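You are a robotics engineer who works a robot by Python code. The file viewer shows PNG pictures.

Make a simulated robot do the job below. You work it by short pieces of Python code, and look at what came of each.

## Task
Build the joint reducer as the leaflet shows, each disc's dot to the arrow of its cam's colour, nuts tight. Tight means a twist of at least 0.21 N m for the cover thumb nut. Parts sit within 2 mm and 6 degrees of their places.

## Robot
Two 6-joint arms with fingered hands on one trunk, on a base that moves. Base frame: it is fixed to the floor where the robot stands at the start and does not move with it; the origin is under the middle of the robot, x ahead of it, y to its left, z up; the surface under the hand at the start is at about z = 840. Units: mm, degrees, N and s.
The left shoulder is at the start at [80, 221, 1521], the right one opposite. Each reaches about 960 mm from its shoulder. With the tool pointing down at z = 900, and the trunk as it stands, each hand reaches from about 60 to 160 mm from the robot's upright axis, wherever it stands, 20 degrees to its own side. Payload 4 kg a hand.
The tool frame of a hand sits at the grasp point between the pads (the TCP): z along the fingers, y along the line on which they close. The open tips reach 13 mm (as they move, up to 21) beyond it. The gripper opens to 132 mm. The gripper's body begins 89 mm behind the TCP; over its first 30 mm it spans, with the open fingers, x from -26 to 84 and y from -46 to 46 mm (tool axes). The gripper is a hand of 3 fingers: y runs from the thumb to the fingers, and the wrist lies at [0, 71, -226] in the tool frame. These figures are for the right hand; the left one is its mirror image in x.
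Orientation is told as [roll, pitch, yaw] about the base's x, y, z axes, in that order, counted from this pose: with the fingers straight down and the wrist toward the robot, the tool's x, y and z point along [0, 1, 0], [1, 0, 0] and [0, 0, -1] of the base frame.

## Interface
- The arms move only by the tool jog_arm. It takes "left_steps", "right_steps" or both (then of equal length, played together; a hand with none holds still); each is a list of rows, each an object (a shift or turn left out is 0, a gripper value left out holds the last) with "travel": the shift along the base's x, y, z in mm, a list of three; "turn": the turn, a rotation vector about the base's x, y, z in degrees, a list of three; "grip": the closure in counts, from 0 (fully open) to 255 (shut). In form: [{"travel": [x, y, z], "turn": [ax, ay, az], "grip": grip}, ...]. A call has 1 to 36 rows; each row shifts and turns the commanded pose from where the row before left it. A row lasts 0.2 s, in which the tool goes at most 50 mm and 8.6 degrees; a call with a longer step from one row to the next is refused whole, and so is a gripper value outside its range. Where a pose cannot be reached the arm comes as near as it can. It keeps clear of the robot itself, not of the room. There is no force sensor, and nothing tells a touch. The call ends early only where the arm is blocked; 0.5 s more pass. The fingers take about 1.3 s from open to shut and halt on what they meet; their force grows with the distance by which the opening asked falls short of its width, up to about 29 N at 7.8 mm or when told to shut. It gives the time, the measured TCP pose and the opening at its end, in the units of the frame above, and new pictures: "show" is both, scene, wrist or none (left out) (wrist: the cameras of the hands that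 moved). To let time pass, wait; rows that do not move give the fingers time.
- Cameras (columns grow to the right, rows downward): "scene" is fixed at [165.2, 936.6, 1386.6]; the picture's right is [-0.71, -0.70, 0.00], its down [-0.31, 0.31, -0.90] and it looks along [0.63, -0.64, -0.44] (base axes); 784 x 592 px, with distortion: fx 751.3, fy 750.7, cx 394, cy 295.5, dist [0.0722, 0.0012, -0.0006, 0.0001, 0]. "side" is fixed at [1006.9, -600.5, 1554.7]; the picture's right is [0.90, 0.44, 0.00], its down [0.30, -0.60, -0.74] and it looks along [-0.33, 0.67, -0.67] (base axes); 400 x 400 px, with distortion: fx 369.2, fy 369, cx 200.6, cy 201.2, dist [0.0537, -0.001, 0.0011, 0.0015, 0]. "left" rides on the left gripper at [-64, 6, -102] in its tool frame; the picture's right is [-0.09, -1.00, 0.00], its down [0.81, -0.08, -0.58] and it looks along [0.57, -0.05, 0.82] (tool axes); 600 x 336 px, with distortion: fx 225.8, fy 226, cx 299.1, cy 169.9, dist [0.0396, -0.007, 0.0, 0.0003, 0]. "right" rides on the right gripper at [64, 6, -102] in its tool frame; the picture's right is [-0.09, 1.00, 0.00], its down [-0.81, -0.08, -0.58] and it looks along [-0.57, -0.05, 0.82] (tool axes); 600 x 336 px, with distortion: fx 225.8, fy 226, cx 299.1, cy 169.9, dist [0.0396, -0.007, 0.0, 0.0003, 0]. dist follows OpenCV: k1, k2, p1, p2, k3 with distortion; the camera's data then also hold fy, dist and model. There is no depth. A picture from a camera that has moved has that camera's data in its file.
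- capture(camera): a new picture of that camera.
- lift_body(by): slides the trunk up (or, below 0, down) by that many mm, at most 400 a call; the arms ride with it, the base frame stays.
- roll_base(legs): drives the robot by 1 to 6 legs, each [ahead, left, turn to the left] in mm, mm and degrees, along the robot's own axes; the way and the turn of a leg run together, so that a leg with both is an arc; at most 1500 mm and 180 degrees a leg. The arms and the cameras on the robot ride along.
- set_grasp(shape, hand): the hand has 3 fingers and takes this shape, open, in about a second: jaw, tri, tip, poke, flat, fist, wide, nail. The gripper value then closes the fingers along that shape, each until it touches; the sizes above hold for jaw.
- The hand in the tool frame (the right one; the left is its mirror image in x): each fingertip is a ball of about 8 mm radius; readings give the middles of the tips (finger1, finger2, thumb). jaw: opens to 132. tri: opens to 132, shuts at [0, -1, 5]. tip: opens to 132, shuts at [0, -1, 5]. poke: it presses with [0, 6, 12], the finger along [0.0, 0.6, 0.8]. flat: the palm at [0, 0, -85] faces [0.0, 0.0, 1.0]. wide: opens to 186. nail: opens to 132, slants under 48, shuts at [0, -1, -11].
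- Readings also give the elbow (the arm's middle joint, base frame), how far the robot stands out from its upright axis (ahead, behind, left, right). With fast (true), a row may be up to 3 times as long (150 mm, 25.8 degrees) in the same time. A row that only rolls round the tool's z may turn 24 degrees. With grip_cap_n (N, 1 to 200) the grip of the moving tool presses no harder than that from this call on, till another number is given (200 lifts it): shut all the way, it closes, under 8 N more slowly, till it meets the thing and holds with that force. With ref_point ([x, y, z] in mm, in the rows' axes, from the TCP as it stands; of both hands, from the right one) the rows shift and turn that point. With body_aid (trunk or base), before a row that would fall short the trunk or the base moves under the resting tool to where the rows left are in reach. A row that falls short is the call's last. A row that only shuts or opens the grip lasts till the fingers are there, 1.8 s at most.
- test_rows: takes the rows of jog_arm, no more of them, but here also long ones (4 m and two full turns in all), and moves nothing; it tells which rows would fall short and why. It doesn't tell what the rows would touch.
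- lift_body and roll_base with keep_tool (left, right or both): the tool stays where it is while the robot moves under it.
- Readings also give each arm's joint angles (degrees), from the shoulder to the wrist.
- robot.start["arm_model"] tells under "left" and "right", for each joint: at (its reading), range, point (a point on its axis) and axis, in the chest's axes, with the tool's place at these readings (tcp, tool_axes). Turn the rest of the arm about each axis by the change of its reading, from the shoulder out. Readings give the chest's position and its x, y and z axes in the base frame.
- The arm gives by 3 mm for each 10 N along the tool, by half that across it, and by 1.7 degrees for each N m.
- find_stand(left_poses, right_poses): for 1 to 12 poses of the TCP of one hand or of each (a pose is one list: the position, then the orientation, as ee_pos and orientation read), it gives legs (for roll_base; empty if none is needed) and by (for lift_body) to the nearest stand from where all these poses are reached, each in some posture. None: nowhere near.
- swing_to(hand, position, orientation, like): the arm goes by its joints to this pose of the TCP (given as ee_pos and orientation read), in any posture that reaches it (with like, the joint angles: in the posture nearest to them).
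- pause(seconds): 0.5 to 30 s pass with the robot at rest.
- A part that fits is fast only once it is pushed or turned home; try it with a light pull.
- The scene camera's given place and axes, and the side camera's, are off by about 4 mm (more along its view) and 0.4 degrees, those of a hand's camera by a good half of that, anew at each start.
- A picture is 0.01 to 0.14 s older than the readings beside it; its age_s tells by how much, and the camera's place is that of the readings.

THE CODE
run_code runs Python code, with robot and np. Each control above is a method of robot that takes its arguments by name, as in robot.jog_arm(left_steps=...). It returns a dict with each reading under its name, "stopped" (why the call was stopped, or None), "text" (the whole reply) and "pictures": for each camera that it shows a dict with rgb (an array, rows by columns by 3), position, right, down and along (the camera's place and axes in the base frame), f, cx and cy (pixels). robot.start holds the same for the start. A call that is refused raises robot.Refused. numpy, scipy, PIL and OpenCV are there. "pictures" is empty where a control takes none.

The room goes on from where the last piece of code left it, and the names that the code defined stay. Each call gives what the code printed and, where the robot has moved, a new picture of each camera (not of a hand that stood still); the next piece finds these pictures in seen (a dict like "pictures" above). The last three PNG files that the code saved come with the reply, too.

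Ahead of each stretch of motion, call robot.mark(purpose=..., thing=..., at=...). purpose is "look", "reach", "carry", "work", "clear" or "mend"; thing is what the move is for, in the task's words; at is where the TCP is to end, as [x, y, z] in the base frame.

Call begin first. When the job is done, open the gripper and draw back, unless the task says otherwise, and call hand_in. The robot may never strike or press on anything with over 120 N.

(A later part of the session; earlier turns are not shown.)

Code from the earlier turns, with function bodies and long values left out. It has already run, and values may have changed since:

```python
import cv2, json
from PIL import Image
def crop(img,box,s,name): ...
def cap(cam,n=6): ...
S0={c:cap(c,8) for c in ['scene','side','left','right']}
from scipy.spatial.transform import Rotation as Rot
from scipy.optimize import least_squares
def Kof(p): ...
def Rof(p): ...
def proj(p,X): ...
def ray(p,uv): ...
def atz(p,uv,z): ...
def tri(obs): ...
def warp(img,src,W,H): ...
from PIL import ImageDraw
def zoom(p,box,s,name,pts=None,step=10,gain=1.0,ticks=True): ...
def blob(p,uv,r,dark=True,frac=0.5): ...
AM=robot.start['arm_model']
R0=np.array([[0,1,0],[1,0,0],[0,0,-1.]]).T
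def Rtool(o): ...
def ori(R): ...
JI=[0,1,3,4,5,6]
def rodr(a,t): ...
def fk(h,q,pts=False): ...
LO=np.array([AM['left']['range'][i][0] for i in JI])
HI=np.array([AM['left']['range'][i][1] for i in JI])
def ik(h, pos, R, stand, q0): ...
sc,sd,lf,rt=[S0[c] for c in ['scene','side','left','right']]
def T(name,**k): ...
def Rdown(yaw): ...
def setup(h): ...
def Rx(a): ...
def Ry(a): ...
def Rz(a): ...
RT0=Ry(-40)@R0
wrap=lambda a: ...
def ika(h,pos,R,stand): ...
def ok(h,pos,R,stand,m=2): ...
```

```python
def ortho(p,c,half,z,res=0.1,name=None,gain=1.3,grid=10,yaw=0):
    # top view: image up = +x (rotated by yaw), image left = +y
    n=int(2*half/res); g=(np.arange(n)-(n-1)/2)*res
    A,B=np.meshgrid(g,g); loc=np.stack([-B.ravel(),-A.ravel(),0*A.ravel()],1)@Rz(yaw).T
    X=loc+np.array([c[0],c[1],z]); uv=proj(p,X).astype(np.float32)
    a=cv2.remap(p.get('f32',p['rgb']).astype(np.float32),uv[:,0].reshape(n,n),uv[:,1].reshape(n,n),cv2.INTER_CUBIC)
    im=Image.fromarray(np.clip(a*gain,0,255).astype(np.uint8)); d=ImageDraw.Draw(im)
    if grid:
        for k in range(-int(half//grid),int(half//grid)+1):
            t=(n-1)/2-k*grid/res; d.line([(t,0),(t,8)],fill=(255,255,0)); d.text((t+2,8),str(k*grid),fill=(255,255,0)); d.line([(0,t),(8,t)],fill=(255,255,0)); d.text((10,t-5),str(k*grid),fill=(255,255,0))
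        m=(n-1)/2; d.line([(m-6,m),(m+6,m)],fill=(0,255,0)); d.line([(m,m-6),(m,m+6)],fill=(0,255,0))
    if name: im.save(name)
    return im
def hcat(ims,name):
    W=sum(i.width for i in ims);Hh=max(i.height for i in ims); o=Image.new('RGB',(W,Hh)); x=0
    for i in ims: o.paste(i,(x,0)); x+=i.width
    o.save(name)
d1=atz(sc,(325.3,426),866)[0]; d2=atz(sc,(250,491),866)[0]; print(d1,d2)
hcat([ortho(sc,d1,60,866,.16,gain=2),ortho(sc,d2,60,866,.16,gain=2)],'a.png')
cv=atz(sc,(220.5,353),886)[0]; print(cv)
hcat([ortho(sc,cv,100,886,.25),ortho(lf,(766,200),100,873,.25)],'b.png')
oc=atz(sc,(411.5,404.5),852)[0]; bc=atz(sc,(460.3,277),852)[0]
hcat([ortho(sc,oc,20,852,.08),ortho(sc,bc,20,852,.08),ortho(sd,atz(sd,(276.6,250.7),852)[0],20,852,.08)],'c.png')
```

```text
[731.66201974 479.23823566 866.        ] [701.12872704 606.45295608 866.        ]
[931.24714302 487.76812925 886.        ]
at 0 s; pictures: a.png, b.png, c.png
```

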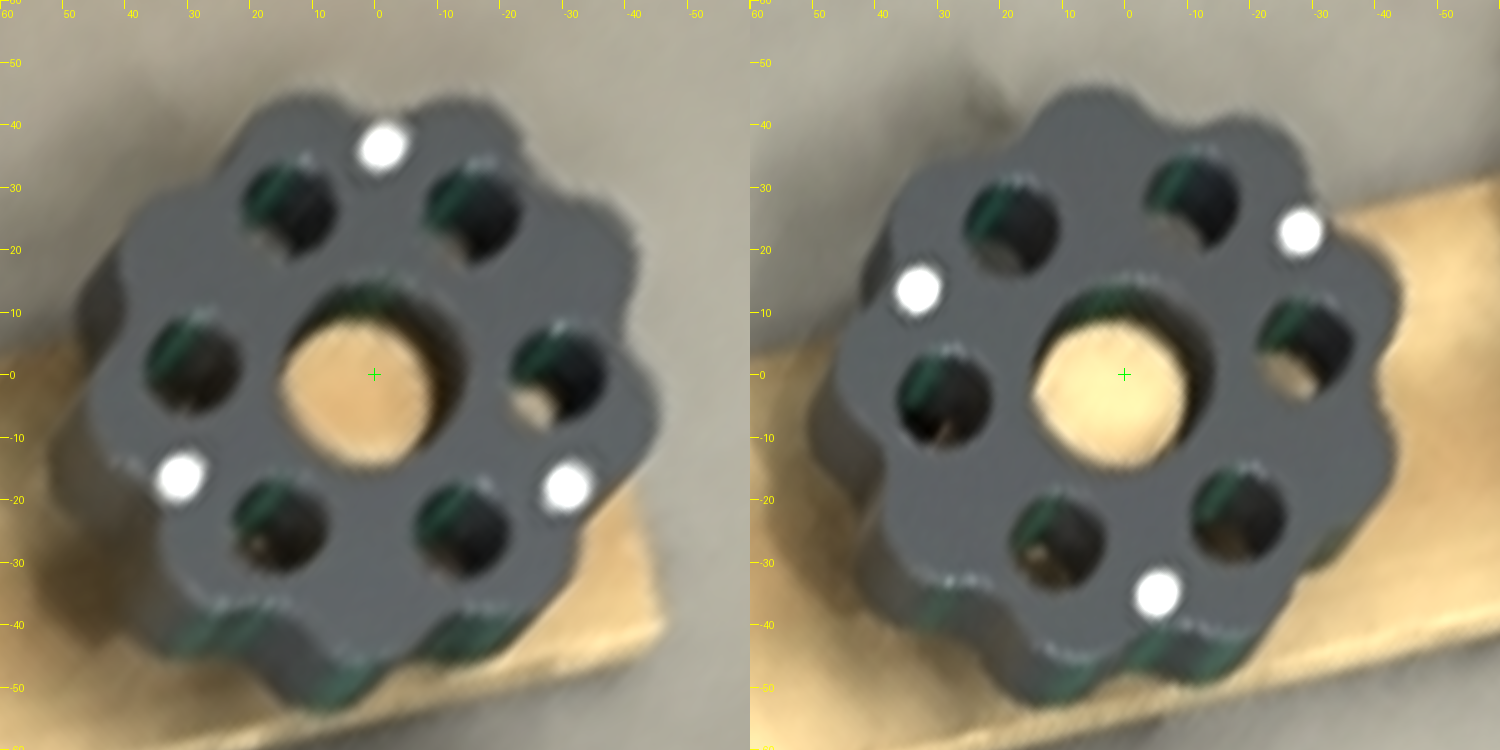

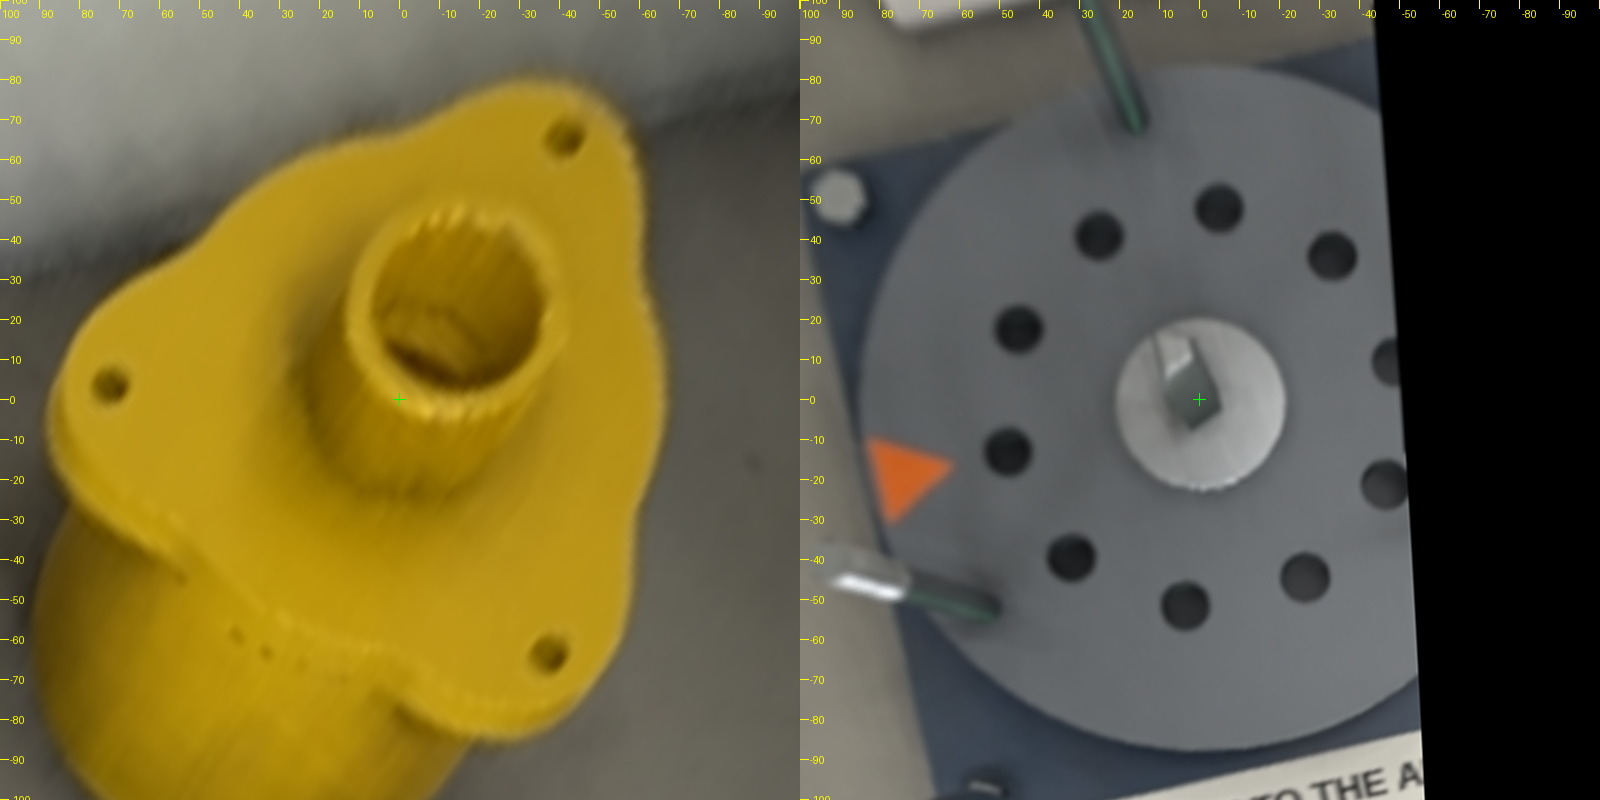

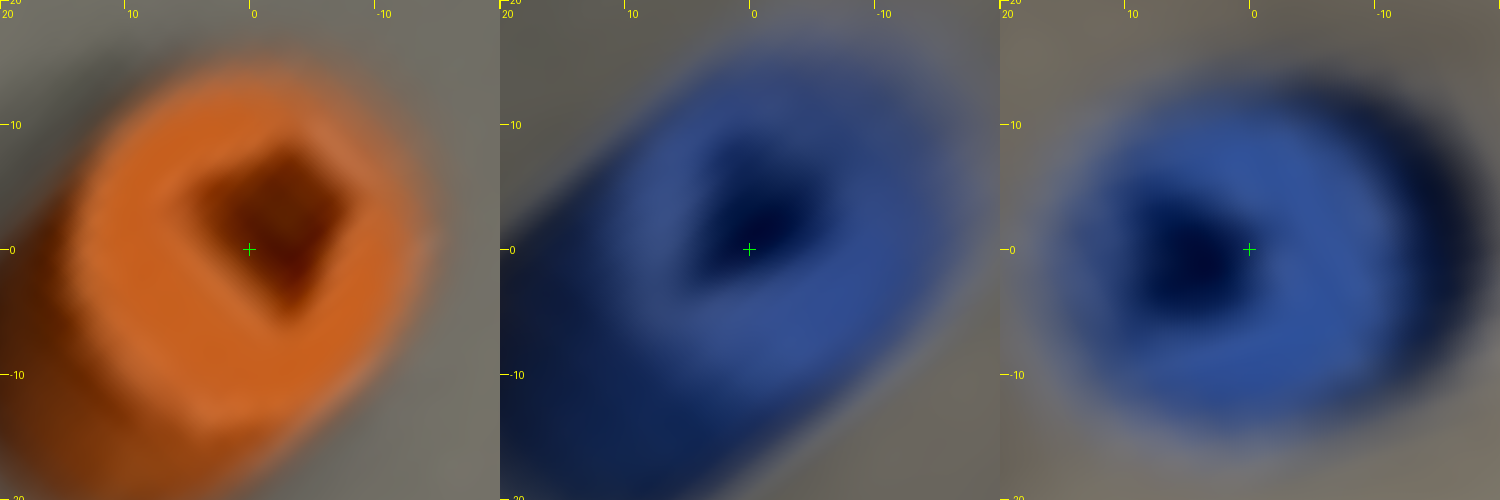

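```python
from scipy.spatial.transform import Slerp
from scipy.interpolate import PchipInterpolator
TH=13.2; C0=np.array([767.,199.])
def tw(u,v,z): return np.r_[C0+Rz(TH)[:2,:2]@np.array([u,v]),z]
def wt(p): return np.r_[Rz(-TH)[:2,:2]@(np.asarray(p)[:2]-C0),p[2]]
ST=np.r_[tw(-450,0,0)[:2],TH,1580]; print(ST)
def yawrange(h,pos,st): return ''.join('#' if ok(h,pos,Rdown(y+TH),st) else '.' for y in range(-180,180,5))
print(' '*16+''.join(f'{y:<6d}' for y in range(-180,180,30)))
for zc in [1580,1540]:
  st=ST.copy(); st[3]=zc
  for n,h,p in [('pin0','right',tw(-103,-180,885)),('pin9','right',tw(-61,-337,885)),('pin0 hi','right',tw(-103,-180,965)),('ctr','right',tw(0,0,900)),('ctr hi','right',tw(0,0,965)),('far','right',tw(48,15,900)),('near','right',tw(-48,-15,900)),('lefth','right',tw(0,50,900)),('blue','right',tw(99,-202,853)),('ctrL','left',tw(0,0,900)),('d1','left',tw(24,282,865)),('hub','left',tw(-103,264,895))]:
    print(f'{zc} {n:10s}',yawrange(h,p,st))
LAST=dict(robot.start)
def cur(h): return np.array(LAST[h+'_ee_pos'],float),Rtool(LAST[h+'_orientation'])
def stand():
    s=LAST['robot x, y, heading']; return np.array([s[0],s[1],s[2],LAST['chest position'][2]])
def rows_from(poses,grips=None):
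    rows=[]
    for i in range(1,len(poses)):
        r={'travel':[float(x) for x in poses[i][0]-poses[i-1][0]],'turn':[float(x) for x in Rot.from_matrix(poses[i][1]@poses[i-1][1].T).as_rotvec(degrees=True)]}
        if grips is not None and grips[i] is not None: r['grip']=int(round(grips[i]))
        rows.append(r)
    return rows
def check(h,poses,st):
    out=[]
    for p,R in poses:
        q,e=ika(h,p,R,st); out.append('X' if q is None else ('!' if (np.any(q<LO+1) or np.any(q>HI-1)) else '.'))
    return ''.join(out)
sm=lambda s:s*s*(3-2*s)
N=16; s=sm(np.linspace(0,1,N+1))
pr0=np.array([659.7,-170,985.8+59]); pl0=np.array([727.9,221.2,991.5+59])
PR=[(pr0+(np.array([350,-170,1000])-pr0)*t,Rz(90*t)@Ry(-14*np.sin(np.pi*min(1,t*1.3)))@R0) for t in s]
PL=[(pl0+(np.array([440,390,1020])-pl0)*t,Rz(-110*t)@Ry(-28.5*(1-t*t))@R0) for t in s]
for h,PP in [('right',PR),('left',PL)]:
    print(check(h,PP,(0,0,0,1580)))
    for p,R in PP[::2]:
        q=ika(h,p,R,(0,0,0,1580))[0]; print(None if q is None else q.round(0))
```

```text
[ 328.88949371   96.24210845   13.2        1580.        ]
                -180  -150  -120  -90   -60   -30   0     30    60    90    120   150   
1580 pin0       #..##########################..................#########################
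1580 pin9       ########################.................##########################..###
1580 pin0 hi    #..#####################............................####################
1580 ctr        ######..#############################...........########################
1580 ctr hi     #####...######################.........................#################
1580 far        #####...################################################################
1580 near       ######..###########################................#####################
1580 lefth      #######..###############################################################
1580 blue       ..########################......................########################
1580 ctrL       #########################...........#############################..#####
1580 d1         #..#####################################################################
1580 hub        #..##########################...................########################
1540 pin0       #..#######################........................######################
1540 pin9       #####################.......................#######################...##
1540 pin0 hi    #..###################................................##################
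1540 ctr        #####...########################.....................###################
1540 ctr hi     #####...####################.............................###############
1540 far        #####...###########################...............######################
1540 near       ######..#######################........................#################
1540 lefth      ######...##########################..................###################
1540 blue       ..######################################################################
1540 ctrL       ####################.....................########################...####
1540 d1         #..###########################.................#########################
1540 hub        #..#######################.........................#####################
X!!!!!!!!!!!!!!..
None
[  -5.   45.   39.    1. -122.    1.]
[  -6.   31.   64.   -5. -126.  -10.]
[  -7.   19.   82.  -12. -126.  -26.]
[  -8.   10.   93.  -19. -124.  -45.]
[ -14.    4.   99.  -31. -124.  -60.]
[ -20.   -4.  105.  -38. -120.  -70.]
[ -23.  -11.  111.  -39. -115.  -76.]
[ -24.  -13.  113.  -39. -113.  -77.]
.................
[   0.   38.   55.   -0. -104.   -0.]
[   1.   35.   59.   -1. -106.   -6.]
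[   4.   30.   67.   -5. -108.  -22.]
[   8.   25.   75.  -10. -110.  -45.]
[  11.   20.   82.  -18. -108.  -71.]
[  13.   13.   90.  -25. -103.  -94.]
[  15.    6.   98.  -30.  -93. -112.]
[  16.   -1.  105.  -32.  -83. -123.]
[  17.   -4.  108.  -32.  -78. -128.]
at 0 s; pictures: none, as the robot has not moved
```

```python
N=18; s=sm(np.linspace(0,1,N+1))
for amp in [20,26]:
    PR=[(pr0+(np.array([350,-170,985])-pr0)*t,Ry(-amp*np.sin(np.pi*t**0.8))@Rz(108*(0.5*t+0.5*u))@R0) for t,u in zip(s,np.linspace(0,1,N+1))]
    print(check('right',PR,(0,0,0,1580)))
    print([None if ika('right',p,R,(0,0,0,1580))[0] is None else int(ika('right',p,R,(0,0,0,1580))[0][4]) for p,R in PR])
    rr_=rows_from(PR); print(max(np.linalg.norm(r['turn']) for r in rr_),max(np.linalg.norm(r['travel']) for r in rr_))
PL=[(pl0+(np.array([440,390,1020])-pl0)*t,Rz(-110*(0.5*t+0.5*u))@Ry(-28.5*(1-t*t))@R0) for t,u in zip(s,np.linspace(0,1,N+1))]
rr_=rows_from(PL); print(check('left',PL,(0,0,0,1580)),max(np.linalg.norm(r['turn']) for r in rr_),max(np.linalg.norm(r['travel']) for r in rr_))
```

```text
X!!!!!!!!..........
[None, -117, -121, -123, -123, -122, -120, -118, -115, -113, -112, -111, -109, -108, -106, -105, -103, -101, -99]
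7.76646683370043 26.176877793662303
X!!!!!!............
[None, -118, -121, -122, -121, -119, -116, -113, -110, -109, -108, -107, -107, -106, -105, -104, -103, -101, -99]
8.115721443714474 26.176877793662303
................... 8.03843984662735 27.8123222863789
at 0 s; pictures: none, as the robot has not moved
```

```python
def upd(r):
    global LAST
    LAST=dict(LAST); LAST.update({k:v for k,v in r.items() if k!='pictures'}); return r
def show(h=None):
    for a in ([h] if h else ['left','right']):
        print(a,LAST[a+'_ee_pos'],LAST[a+'_orientation'],'open',LAST[a+'_opening'],LAST[a+'_fingertips'],LAST[a+'_joint angles'])
    print('t',LAST['time_s'],'stop',LAST['stopped'],'base',LAST['robot x, y, heading'],'chest',LAST['chest position'])
u=np.linspace(0,1,N+1)
pit=PchipInterpolator([0,.17,.35,.7,1],[0,-18,-24,-10,0])(u)
def mk(pr0,pl0):
    PR=[(pr0+(np.array([350,-170,985])-pr0)*t,Ry(a)@Rz(108*t*.7+108*.3*w*w)@R0) for t,a,w in zip(s,pit,u)]
    PL=[(pl0+(np.array([440,390,1020])-pl0)*t,Rz(-110*(0.5*t+0.5*w))@Ry(-28.5*(1-t*t))@R0) for t,w in zip(s,u)]
    return PR,PL
PR,PL=mk(pr0,pl0)
print(check('right',PR,(0,0,0,1580)),[round(np.linalg.norm(r['turn']),1) for r in rows_from(PR)])
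assert max(np.linalg.norm(r['turn']) for r in rows_from(PR))<8.6
robot.mark(purpose='reach',thing='ring pins',at=[709,10,985])
upd(robot.set_grasp(shape='tip',hand='right')); show('right')
upd(robot.lift_body(by=59)); show()
PR,PL=mk(cur('right')[0],cur('left')[0])
g=np.linspace(0,200,N+1)
print(robot.test_rows(right_steps=rows_from(PR,g),left_steps=rows_from(PL))['text'])
```

```text
X!!!!!!!!!!!....... [np.float64(7.5), np.float64(6.6), np.float64(5.5), np.float64(5.4), np.float64(6.0), np.float64(6.5), np.float64(7.1), np.float64(7.8), np.float64(8.3), np.float64(8.6), np.float64(8.7), np.float64(8.5), np.float64(8.1), np.float64(7.7), np.float64(7.1), np.float64(6.4), np.float64(5.5), np.float64(4.5)]
Traceback (most recent call last):
  File "code14", line 17, in <module>
    assert max(np.linalg.norm(r['turn']) for r in rows_from(PR))<8.6
           ^^^^^^^^^^^^^^^^^^^^^^^^^^^^^^^^^^^^^^^^^^^^^^^^^^^^^^^^^
AssertionError
at 0 s; pictures: none, as the robot has not moved
```

```python
def fka(h,q,st):
    sg=1 if h=='left' else -1
    Rh=Rz(st[2]); S=np.array([st[0],st[1],st[3]])+Rh@np.array([80.4,sg*220.8,0.8])
    A=Rh@Rz(sg*q[0])@Ry(-q[1]); E=S+A@np.array([38,0,-375.]); B=A@Ry(-q[2]); W=E+B@np.array([-38,0,-342.])
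    R=B@Rz(sg*q[3])@Ry(-q[4])@Rz(sg*q[5])@RT0
    return W-R@np.array([0,71,-226.]),R
def jpath(h,p0,R0_,p1,R1,st,N,q0=None):
    if q0 is None: q0=ika(h,p0,R0_,st)[0]
    q1=ika(h,p1,R1,st)[0]
    u=np.linspace(0,1,N+1); s=0.6*sm(u)+0.4*u
    f0=fka(h,q0,st); dp=p0-f0[0]; dR=Rot.from_matrix(R0_@f0[1].T).as_rotvec()
    out=[]
    for t in s:
        p,R=fka(h,q0+(q1-q0)*t,st); out.append((p+dp*(1-t),Rot.from_rotvec(dR*(1-t)).as_matrix()@R))
    return out
def qnow(h): return np.array([LAST[h+'_joint angles'][i] for i in JI])
st0=(0,0,0,1580); N=18
PR=jpath('right',pr0,R0,np.array([350,-170,985.]),Rdown(108),st0,N,qnow('right'))
PL=jpath('left',pl0,cur('left')[1],np.array([440,390,1020.]),Rdown(-110),st0,N,qnow('left'))
for h,PP in [('right',PR),('left',PL)]:
    print(check(h,PP,st0),max(np.linalg.norm(r['turn']) for r in rows_from(PP)))
    print([(p.round(0).tolist(),ori(R).round(0).tolist()) for p,R in PP[::3]])
```

```text
X.................. 8.05474365364396
[([660.0, -170.0, 1045.0], [0.0, 0.0, 0.0]), ([649.0, -151.0, 1011.0], [2.0, -4.0, 12.0]), ([614.0, -126.0, 969.0], [2.0, -9.0, 31.0]), ([548.0, -112.0, 941.0], [-0.0, -12.0, 55.0]), ([466.0, -120.0, 940.0], [-2.0, -9.0, 78.0]), ([393.0, -146.0, 961.0], [-2.0, -4.0, 97.0]), ([350.0, -170.0, 985.0], [0.0, 0.0, 108.0])]
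................... 8.457822372437686
[([728.0, 221.0, 1050.0], [-0.0, -28.0, -0.0]), ([718.0, 234.0, 1041.0], [2.0, -32.0, -13.0]), ([688.0, 255.0, 1029.0], [8.0, -34.0, -36.0]), ([631.0, 284.0, 1016.0], [15.0, -28.0, -62.0]), ([557.0, 322.0, 1008.0], [14.0, -17.0, -84.0]), ([486.0, 362.0, 1011.0], [7.0, -6.0, -100.0]), ([440.0, 390.0, 1020.0], [0.0, 0.0, -110.0])]
at 0 s; pictures: none, as the robot has not moved
```

```python
robot.mark(purpose='reach',thing='ring pins',at=[709,10,985])
upd(robot.set_grasp(shape='tip',hand='right')); show('right')
upd(robot.lift_body(by=59)); show()
st0=stand()
PR=jpath('right',*cur('right'),np.array([350,-170,985.]),Rdown(108),st0,N,qnow('right'))
PL=jpath('left',*cur('left'),np.array([440,390,1020.]),Rdown(-110),st0,N,qnow('left'))
g=np.linspace(0,200,N+1)
t=robot.test_rows(right_steps=rows_from(PR,g),left_steps=rows_from(PL)); print(t['text'])
```

```text
right [660.1, -170.3, 985.6] [0.1, 0.2, 0.0] open 131.7 [[12.8, 73.9, 4.2], [-12.7, 74.0, 4.9], [0.6, -75.0, 3.4]] [-4.5, 55.1, 0.0, 20.1, 3.2, -115.0, 4.8]
t 0.9 stop None base [-0.1, 1.3, 0.2] chest [6.3, -0.3, 1521.0]
left [728.4, 220.6, 1049.6] [0.0, -28.6, 0.0] open 131.7 [[-11.1, 74.4, 4.8], [12.0, 74.3, 5.3], [0.0, -76.3, 3.7]] [0.0, 36.6, 0.0, 57.0, 0.0, -104.8, 0.0]
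right [661.3, -169.0, 1043.5] [0.1, 0.2, 0.0] open 131.7 [[12.8, 73.9, 4.2], [-12.7, 74.0, 4.9], [0.6, -75.0, 3.4]] [-4.6, 54.6, 0.0, 21.3, 3.2, -115.7, 4.9]
t 2.3 stop None base [-0.1, 1.3, 0.2] chest [5.9, -0.5, 1580.4]
every row is in reach
left fingertips at the last pose, as now bent (base frame): [[402.0, 325.0, 1016.0], [424.0, 317.0, 1016.0], [464.0, 461.0, 1017.0]]
right fingertips at the last pose, as now bent (base frame): [[312.0, -104.0, 983.0], [334.0, -97.0, 983.0], [369.0, -242.0, 984.0]]
at 2 s; pictures: scene, right, left, side
```

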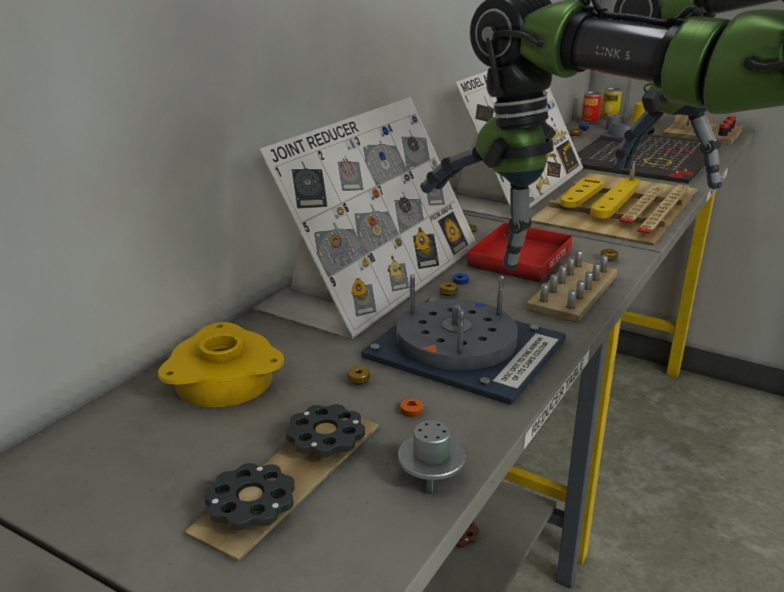

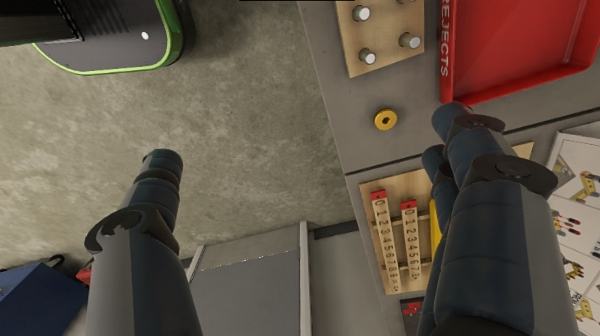

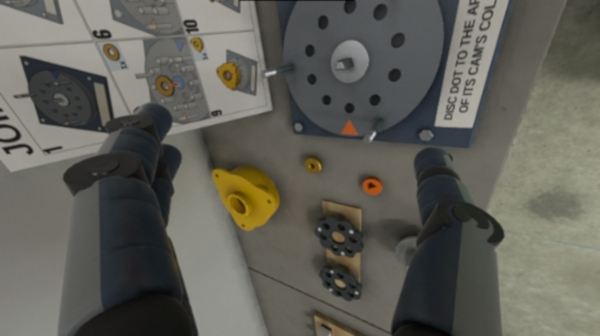

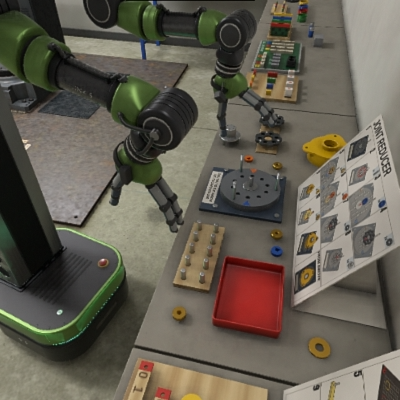

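```python
V={}
def snap(name,cam,n=5):
    p=cap(cam,n); p['cam']=cam; p['state']={k:v for k,v in LAST.items() if k not in('text','arm_model','pictures')}; V[name]=p; return p
for c in S0: S0[c]['cam']=c; V[c+'0']=S0[c]
for c in ['left','right','scene','side']: snap(c+'1',c,8)
upd(robot.jog_arm(right_steps=rows_from(PR,g),left_steps=rows_from(PL))); show()
```

```text
left [439.0, 391.3, 1020.4] [-0.3, -0.1, -109.8] open 131.7 [[-11.1, 74.4, 4.8], [12.0, 74.3, 5.3], [0.0, -76.3, 3.7]] [17.2, -4.5, 0.0, 108.4, -31.5, -79.0, -127.9]
right [344.7, -170.4, 987.4] [-0.3, -0.1, 108.0] open 28.5 [[12.2, 23.7, 5.0], [-11.7, 23.3, 4.8], [0.6, -23.7, 3.9]] [-26.1, -17.4, 0.0, 114.3, -40.2, -100.1, -88.0]
t 7.2 stop None base [-0.1, 1.3, 0.2] chest [1.2, 0.4, 1580.6]
at 7 s; pictures: scene, right, left, side
```

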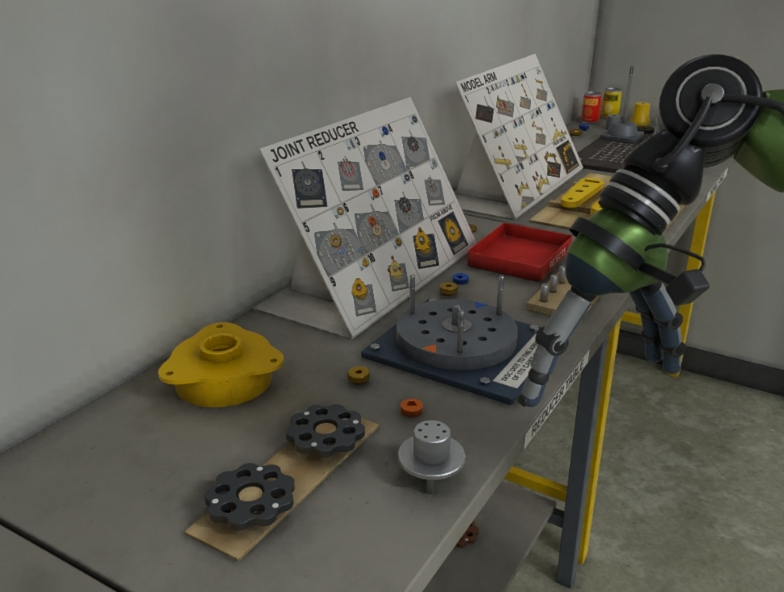

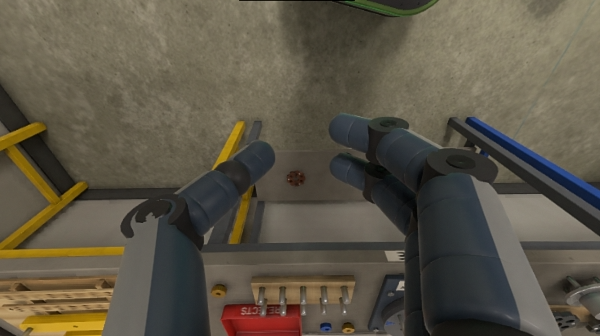

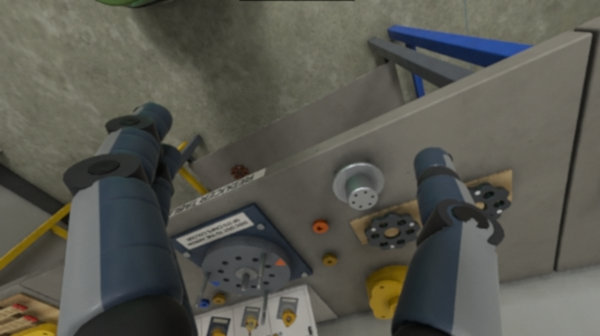

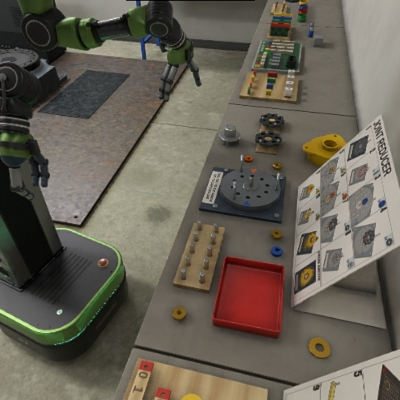

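```python
for c in ['left','right','scene','side']: snap(c+'2',c,8)
print([wt(x).round(0) for x in atz(V['right2'],[(258,122),(452,119)],0)],[wt(x).round(0) for x in atz(V['left2'],[(197,137),(372,40)],0)])
for z in [150,200,250,300]:
    print(z,[wt(x).round(0) for x in atz(V['right2'],[(290,151)],z)],[wt(x).round(0) for x in atz(V['left2'],[(290,115)],z)],[wt(x).round(0) for x in atz(sc,[(522,552)],z)])
print('base front',atz(V['right2'],[(385,15)],271),atz(V['right2'],[(385,15)],150))
zoom(V['right2'],(100,60,540,336),3.3,'a.png',gain=1.4,step=20)
zoom(V['scene2'],(500,150,760,420),4.5,'b.png',gain=1.8,step=20)
```

```text
[array([ -88., -474.,    0.]), array([-91., 505.,   0.])] [array([ -90., -469.,    0.]), array([-92., 516.,   0.])]
150 [array([  -4., -309.,  150.])] [array([-14.,  77., 150.])] [array([  -1., -361.,  150.])]
200 [array([ -34., -306.,  200.])] [array([-31.,  88., 200.])] [array([ -17., -311.,  200.])]
250 [array([ -63., -304.,  250.])] [array([-47.,  99., 250.])] [array([ -34., -262.,  250.])]
300 [array([ -93., -301.,  300.])] [array([-63., 110., 300.])] [array([ -51., -213.,  300.])]
base front [[248.0233678   69.56489011 271.        ]] [[242.85993638 107.11958448 150.        ]]
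at 7 s; pictures: a.png, b.png
```

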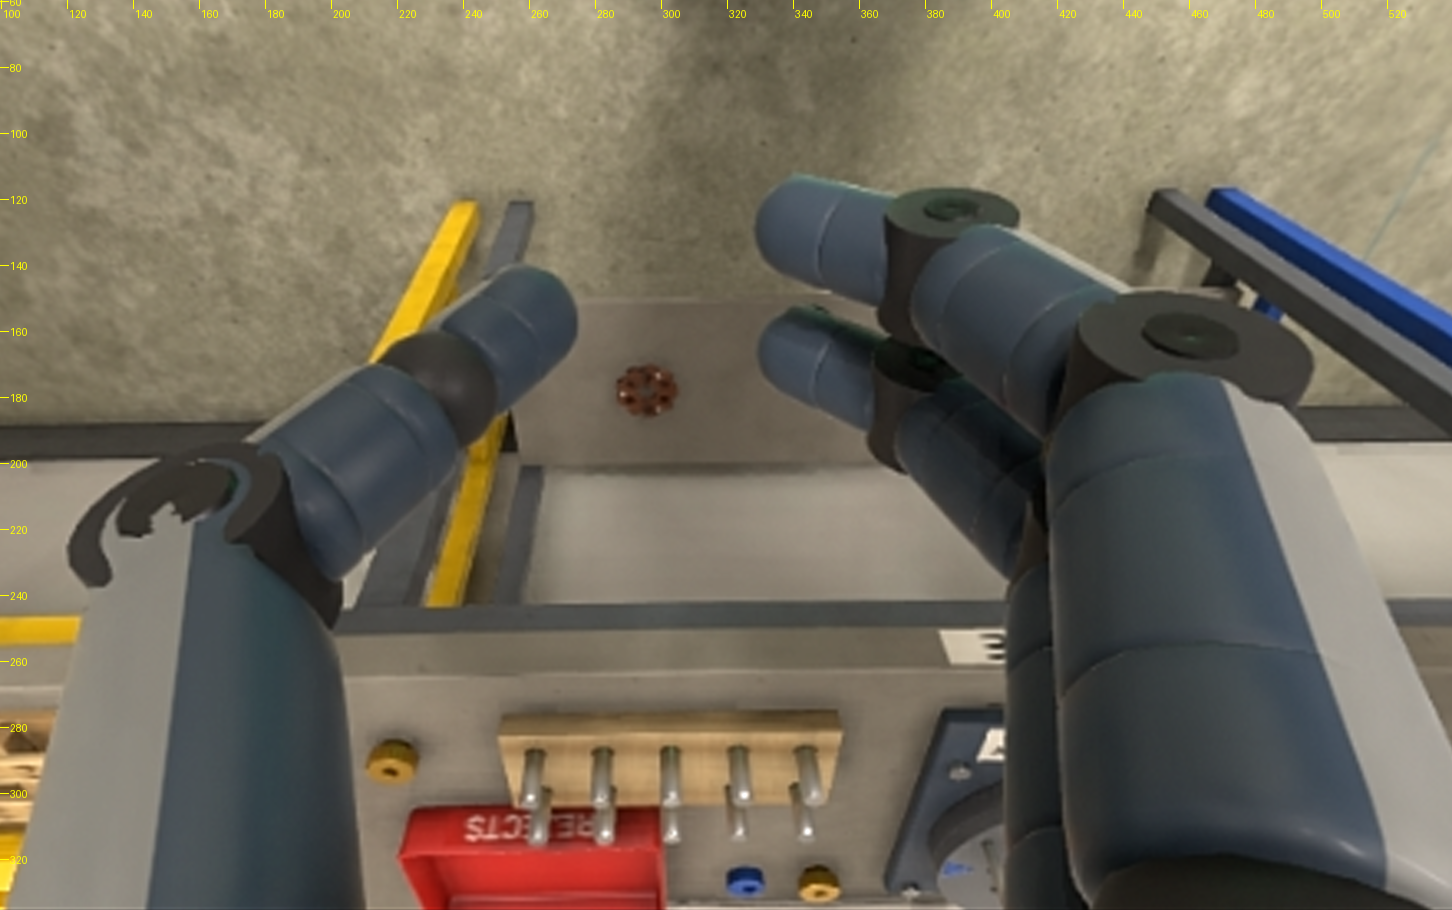

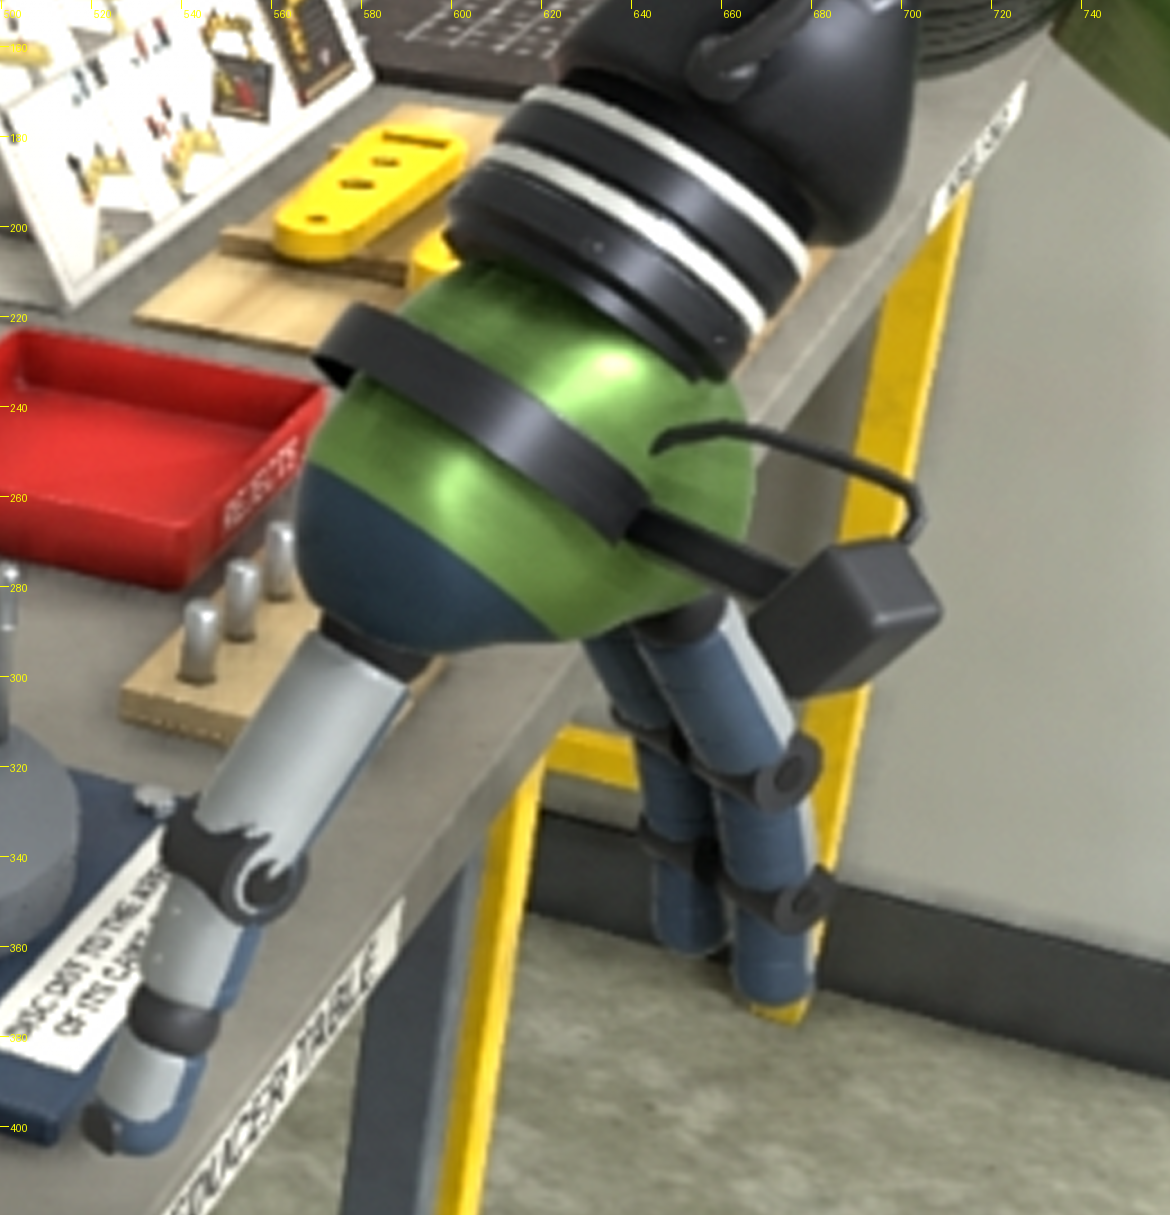

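```python
s0=stand(); dth=TH-s0[2]; d=Rz(-(s0[2]+dth/2))[:2,:2]@(ST[:2]-s0[:2]); print(d,dth)
upd(robot.roll_base(legs=[[float(d[0]),float(d[1]),float(dth)]])); show()
for c in ['left','right','scene','side']: snap(c+'3',c,8)
```

```text
[337.81967493  55.91026879] 13.0
left [666.6, 579.7, 1021.8] [-0.1, -0.1, -96.2] open 131.7 [[-11.1, 74.4, 4.8], [12.0, 74.3, 5.3], [0.0, -76.3, 3.7]] [17.2, -4.6, 0.0, 108.5, -31.5, -79.0, -127.9]
right [707.3, 14.3, 988.6] [-0.2, -0.2, 121.8] open 28.5 [[12.2, 23.7, 5.0], [-11.7, 23.3, 4.8], [0.6, -23.7, 3.9]] [-26.3, -17.5, 0.0, 114.3, -40.1, -100.4, -88.0]
t 9.9 stop None base [335.8, 94.4, 13.6] chest [333.0, 97.1, 1579.0]
at 10 s; pictures: scene, right, left, side
```

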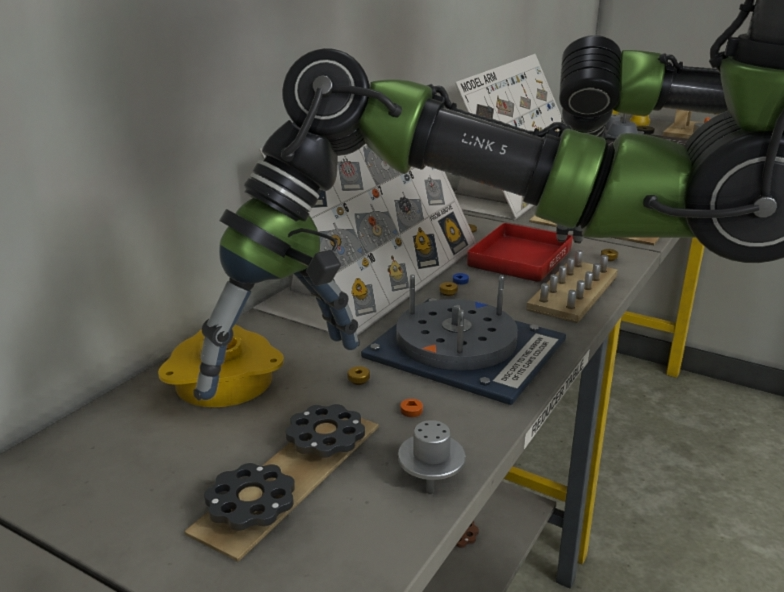

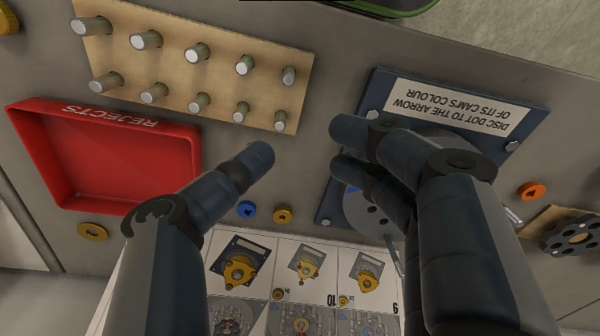

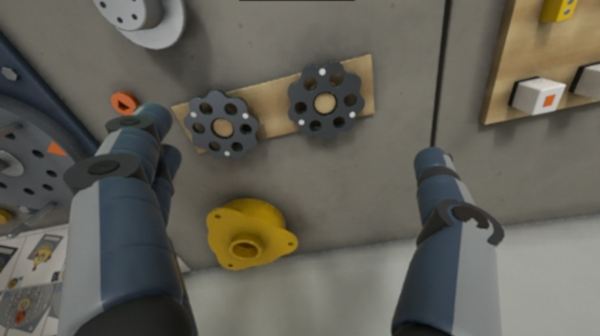

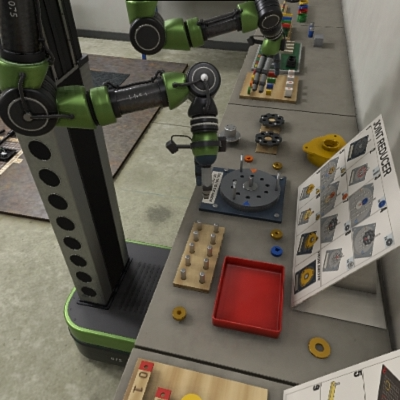

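```python
from scipy.ndimage import map_coordinates, gaussian_filter
def chan(p,mode):
    key='_c'+mode
    if key not in p:
        a=p.get('f32',p['rgb']).astype(np.float32)
        p[key]={'g':lambda:a.mean(2),'b':lambda:a[...,2]-0.5*(a[...,0]+a[...,1]),'o':lambda:a[...,0]-a[...,2],'y':lambda:0.5*(a[...,0]+a[...,1])-a[...,2],'B':lambda:a[...,2]}[mode]()
    return p[key]
def samp(p,X,mode='g'):
    sh=X.shape[:-1]; uv=proj(p,X.reshape(-1,3)); return map_coordinates(chan(p,mode),[uv[:,1],uv[:,0]],order=3,mode='nearest').reshape(sh) if False else cv2.remap(chan(p,mode),uv[:,0].astype(np.float32).reshape(sh[0],-1),uv[:,1].astype(np.float32).reshape(sh[0],-1),cv2.INTER_CUBIC,borderMode=cv2.BORDER_REPLICATE).reshape(sh)
def mmpp(p,X): return float((np.asarray(X)-p['position'])@p['along']/p['f'])
def inview(p,X,m=3):
    if (np.asarray(X)-p['position'])@p['along']<20: return False
    u,v=proj(p,X)[0]; Hh,W=p['rgb'].shape[:2]; return m<u<W-m and m<v<Hh-m
def circ(p,X,r,sign,search=0,mode='g',arc=None,win=None,fixr=False,n=48):
    # sign=+1: inside brighter.  Returns centre (3), radius, rms, inlier share, contrast
    X=np.array(X,float); w=win or max(1.3,1.6*mmpp(p,X))
    th=np.radians(np.linspace(0,360,n,endpoint=False) if arc is None else np.linspace(arc[0],arc[1],n)); D=np.stack([np.cos(th),np.sin(th),0*th],1)
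    if search:
        g=np.arange(-search,search+.01,0.5); O=np.stack([*[a.ravel() for a in np.meshgrid(g,g)],np.zeros(len(g)**2)],1); dl=min(w*.7,r*.6)
        df=sign*(samp(p,X+O[:,None]+D[None]*(r-dl),mode)-samp(p,X+O[:,None]+D[None]*(r+dl),mode))
        sc_=np.percentile(df,30,axis=1)+0.3*df.mean(1); X=X+O[np.argmax(sc_)]
    for it in range(3):
        rs=np.linspace(max(0.1,r-w),r+w,41); I=samp(p,X+D[:,None]*rs[None,:,None],mode)
        G=-sign*np.gradient(gaussian_filter(I,(0,2.5),mode='nearest'),axis=1); G=np.clip(G,0,None); gm=G.max(1)
        Wt=np.clip(G-0.55*gm[:,None],0,None); re=(Wt*rs).sum(1)/(Wt.sum(1)+1e-9); good=gm>0.3*np.median(gm)+1e-6
        E=X[:2]+D[:,:2]*re[:,None]; r0=r
        if good.sum()<6: return X,r,9,0,0
        f=lambda v:(np.linalg.norm(E[good]-v[:2],axis=1)-(r0 if fixr else v[2]))
        o=least_squares(f,[X[0],X[1],r],loss='cauchy',f_scale=0.15*max(1,mmpp(p,X))); X[:2]=o.x[:2]
        if not fixr: r=float(np.clip(o.x[2],r0*.6,r0*1.5))
    res=np.abs(o.fun); inl=res<0.35*max(1,mmpp(p,X))
    return X,r,float(np.sqrt((res[inl]**2).mean())) if inl.any() else 9,inl.sum()/n,float(np.median(sign*(I[:,3]-I[:,-4])))
FE={}  # name: [X, r, sign]
for k in range(10):
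    a=np.radians(103.2+36*k); FE[f'h{k}']=[np.array([766+50*np.cos(a),200+50*np.sin(a),874.]),6.2,-1]
for i,(c,a0) in enumerate([(np.array([726.5,479.]),-2),(np.array([697.,606.]),68)]):
    for k in range(3):
        a=np.radians(a0+120*k); FE[f'd{i}{k}']=[np.r_[c+36*np.array([np.cos(a),np.sin(a)]),865],3.5,1]
for k in range(5):
    FE[f'pn{k}']=[np.array([706.7,0,886])+(np.array([741,-153.7,886])-[706.7,0,886])*k/4,4.8,1]
    FE[f'pf{k}']=[np.array([749.9,9,886])+(np.array([783.6,-143.6,886])-[749.9,9,886])*k/4,4.8,1]
for n_,X in [('nA',[775.7,-236.6,857]),('nB',[892.5,73.9,857]),('nC',[799,361.7,857])]: FE[n_]=[np.array(X,float),3.6,-1]
for k,d_ in enumerate([(65,-41),(3,72),(-64,-37)]): FE[f'c{k}']=[np.array([929+d_[0],487+d_[1],886.]),4,-1]
for k,uv in enumerate([(426,423.7),(438,424.3),(443.7,430.8),(437.4,437),(425.2,436.4),(419.5,429.7)]): FE[f'u{k}']=[atz(sc,uv,900)[0],2,-1]
for k,uv in enumerate([(374.6,345.6),(484.4,379.4),(534,326.8),(432.5,299.3)]): FE[f'b{k}']=[atz(sc,uv,853)[0]+[-4,2,0],6.5,1]
print({k:v[0].round(0).tolist() for k,v in FE.items() if k[0] in 'ub'})
def overlay(p,name,s=2.5,box=None,keys=None,gain=1.3,extra=None):
    Hh,W=p['rgb'].shape[:2]; box=box or (0,0,W,Hh); im=zoom(p,box,s,None,gain=gain,step=50); d=ImageDraw.Draw(im)
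    f=lambda u,v:((u-box[0]+0.5)*s-0.5,(v-box[1]+0.5)*s-0.5); th=np.linspace(0,2*np.pi,25)
    items=[(k,FE[k][0],FE[k][1]) for k in (FE if keys is None else keys)]+(extra or [])
    for k,X,r in items:
        if inview(p,X,-20):
            uv=proj(p,X+r*np.stack([np.cos(th),np.sin(th),0*th],1)); d.line([f(*q) for q in uv],fill=(0,255,0)); d.text(f(*uv[0]),k,fill=(255,255,0))
    if name: im.save(name)
    return im
overlay(V['right3'],'a.png'); overlay(V['left3'],'b.png'); overlay(V['left2'],'c.png')
```

```text
{'u0': [620.0, 429.0, 900.0], 'u1': [609.0, 420.0, 900.0], 'u2': [597.0, 425.0, 900.0], 'u3': [595.0, 438.0, 900.0], 'u4': [605.0, 446.0, 900.0], 'u5': [617.0, 442.0, 900.0], 'b0': [839.0, 294.0, 853.0], 'b1': [672.0, 254.0, 853.0], 'b2': [711.0, 87.0, 853.0], 'b3': [881.0, 125.0, 853.0]}
at 10 s; pictures: a.png, b.png, c.png
```

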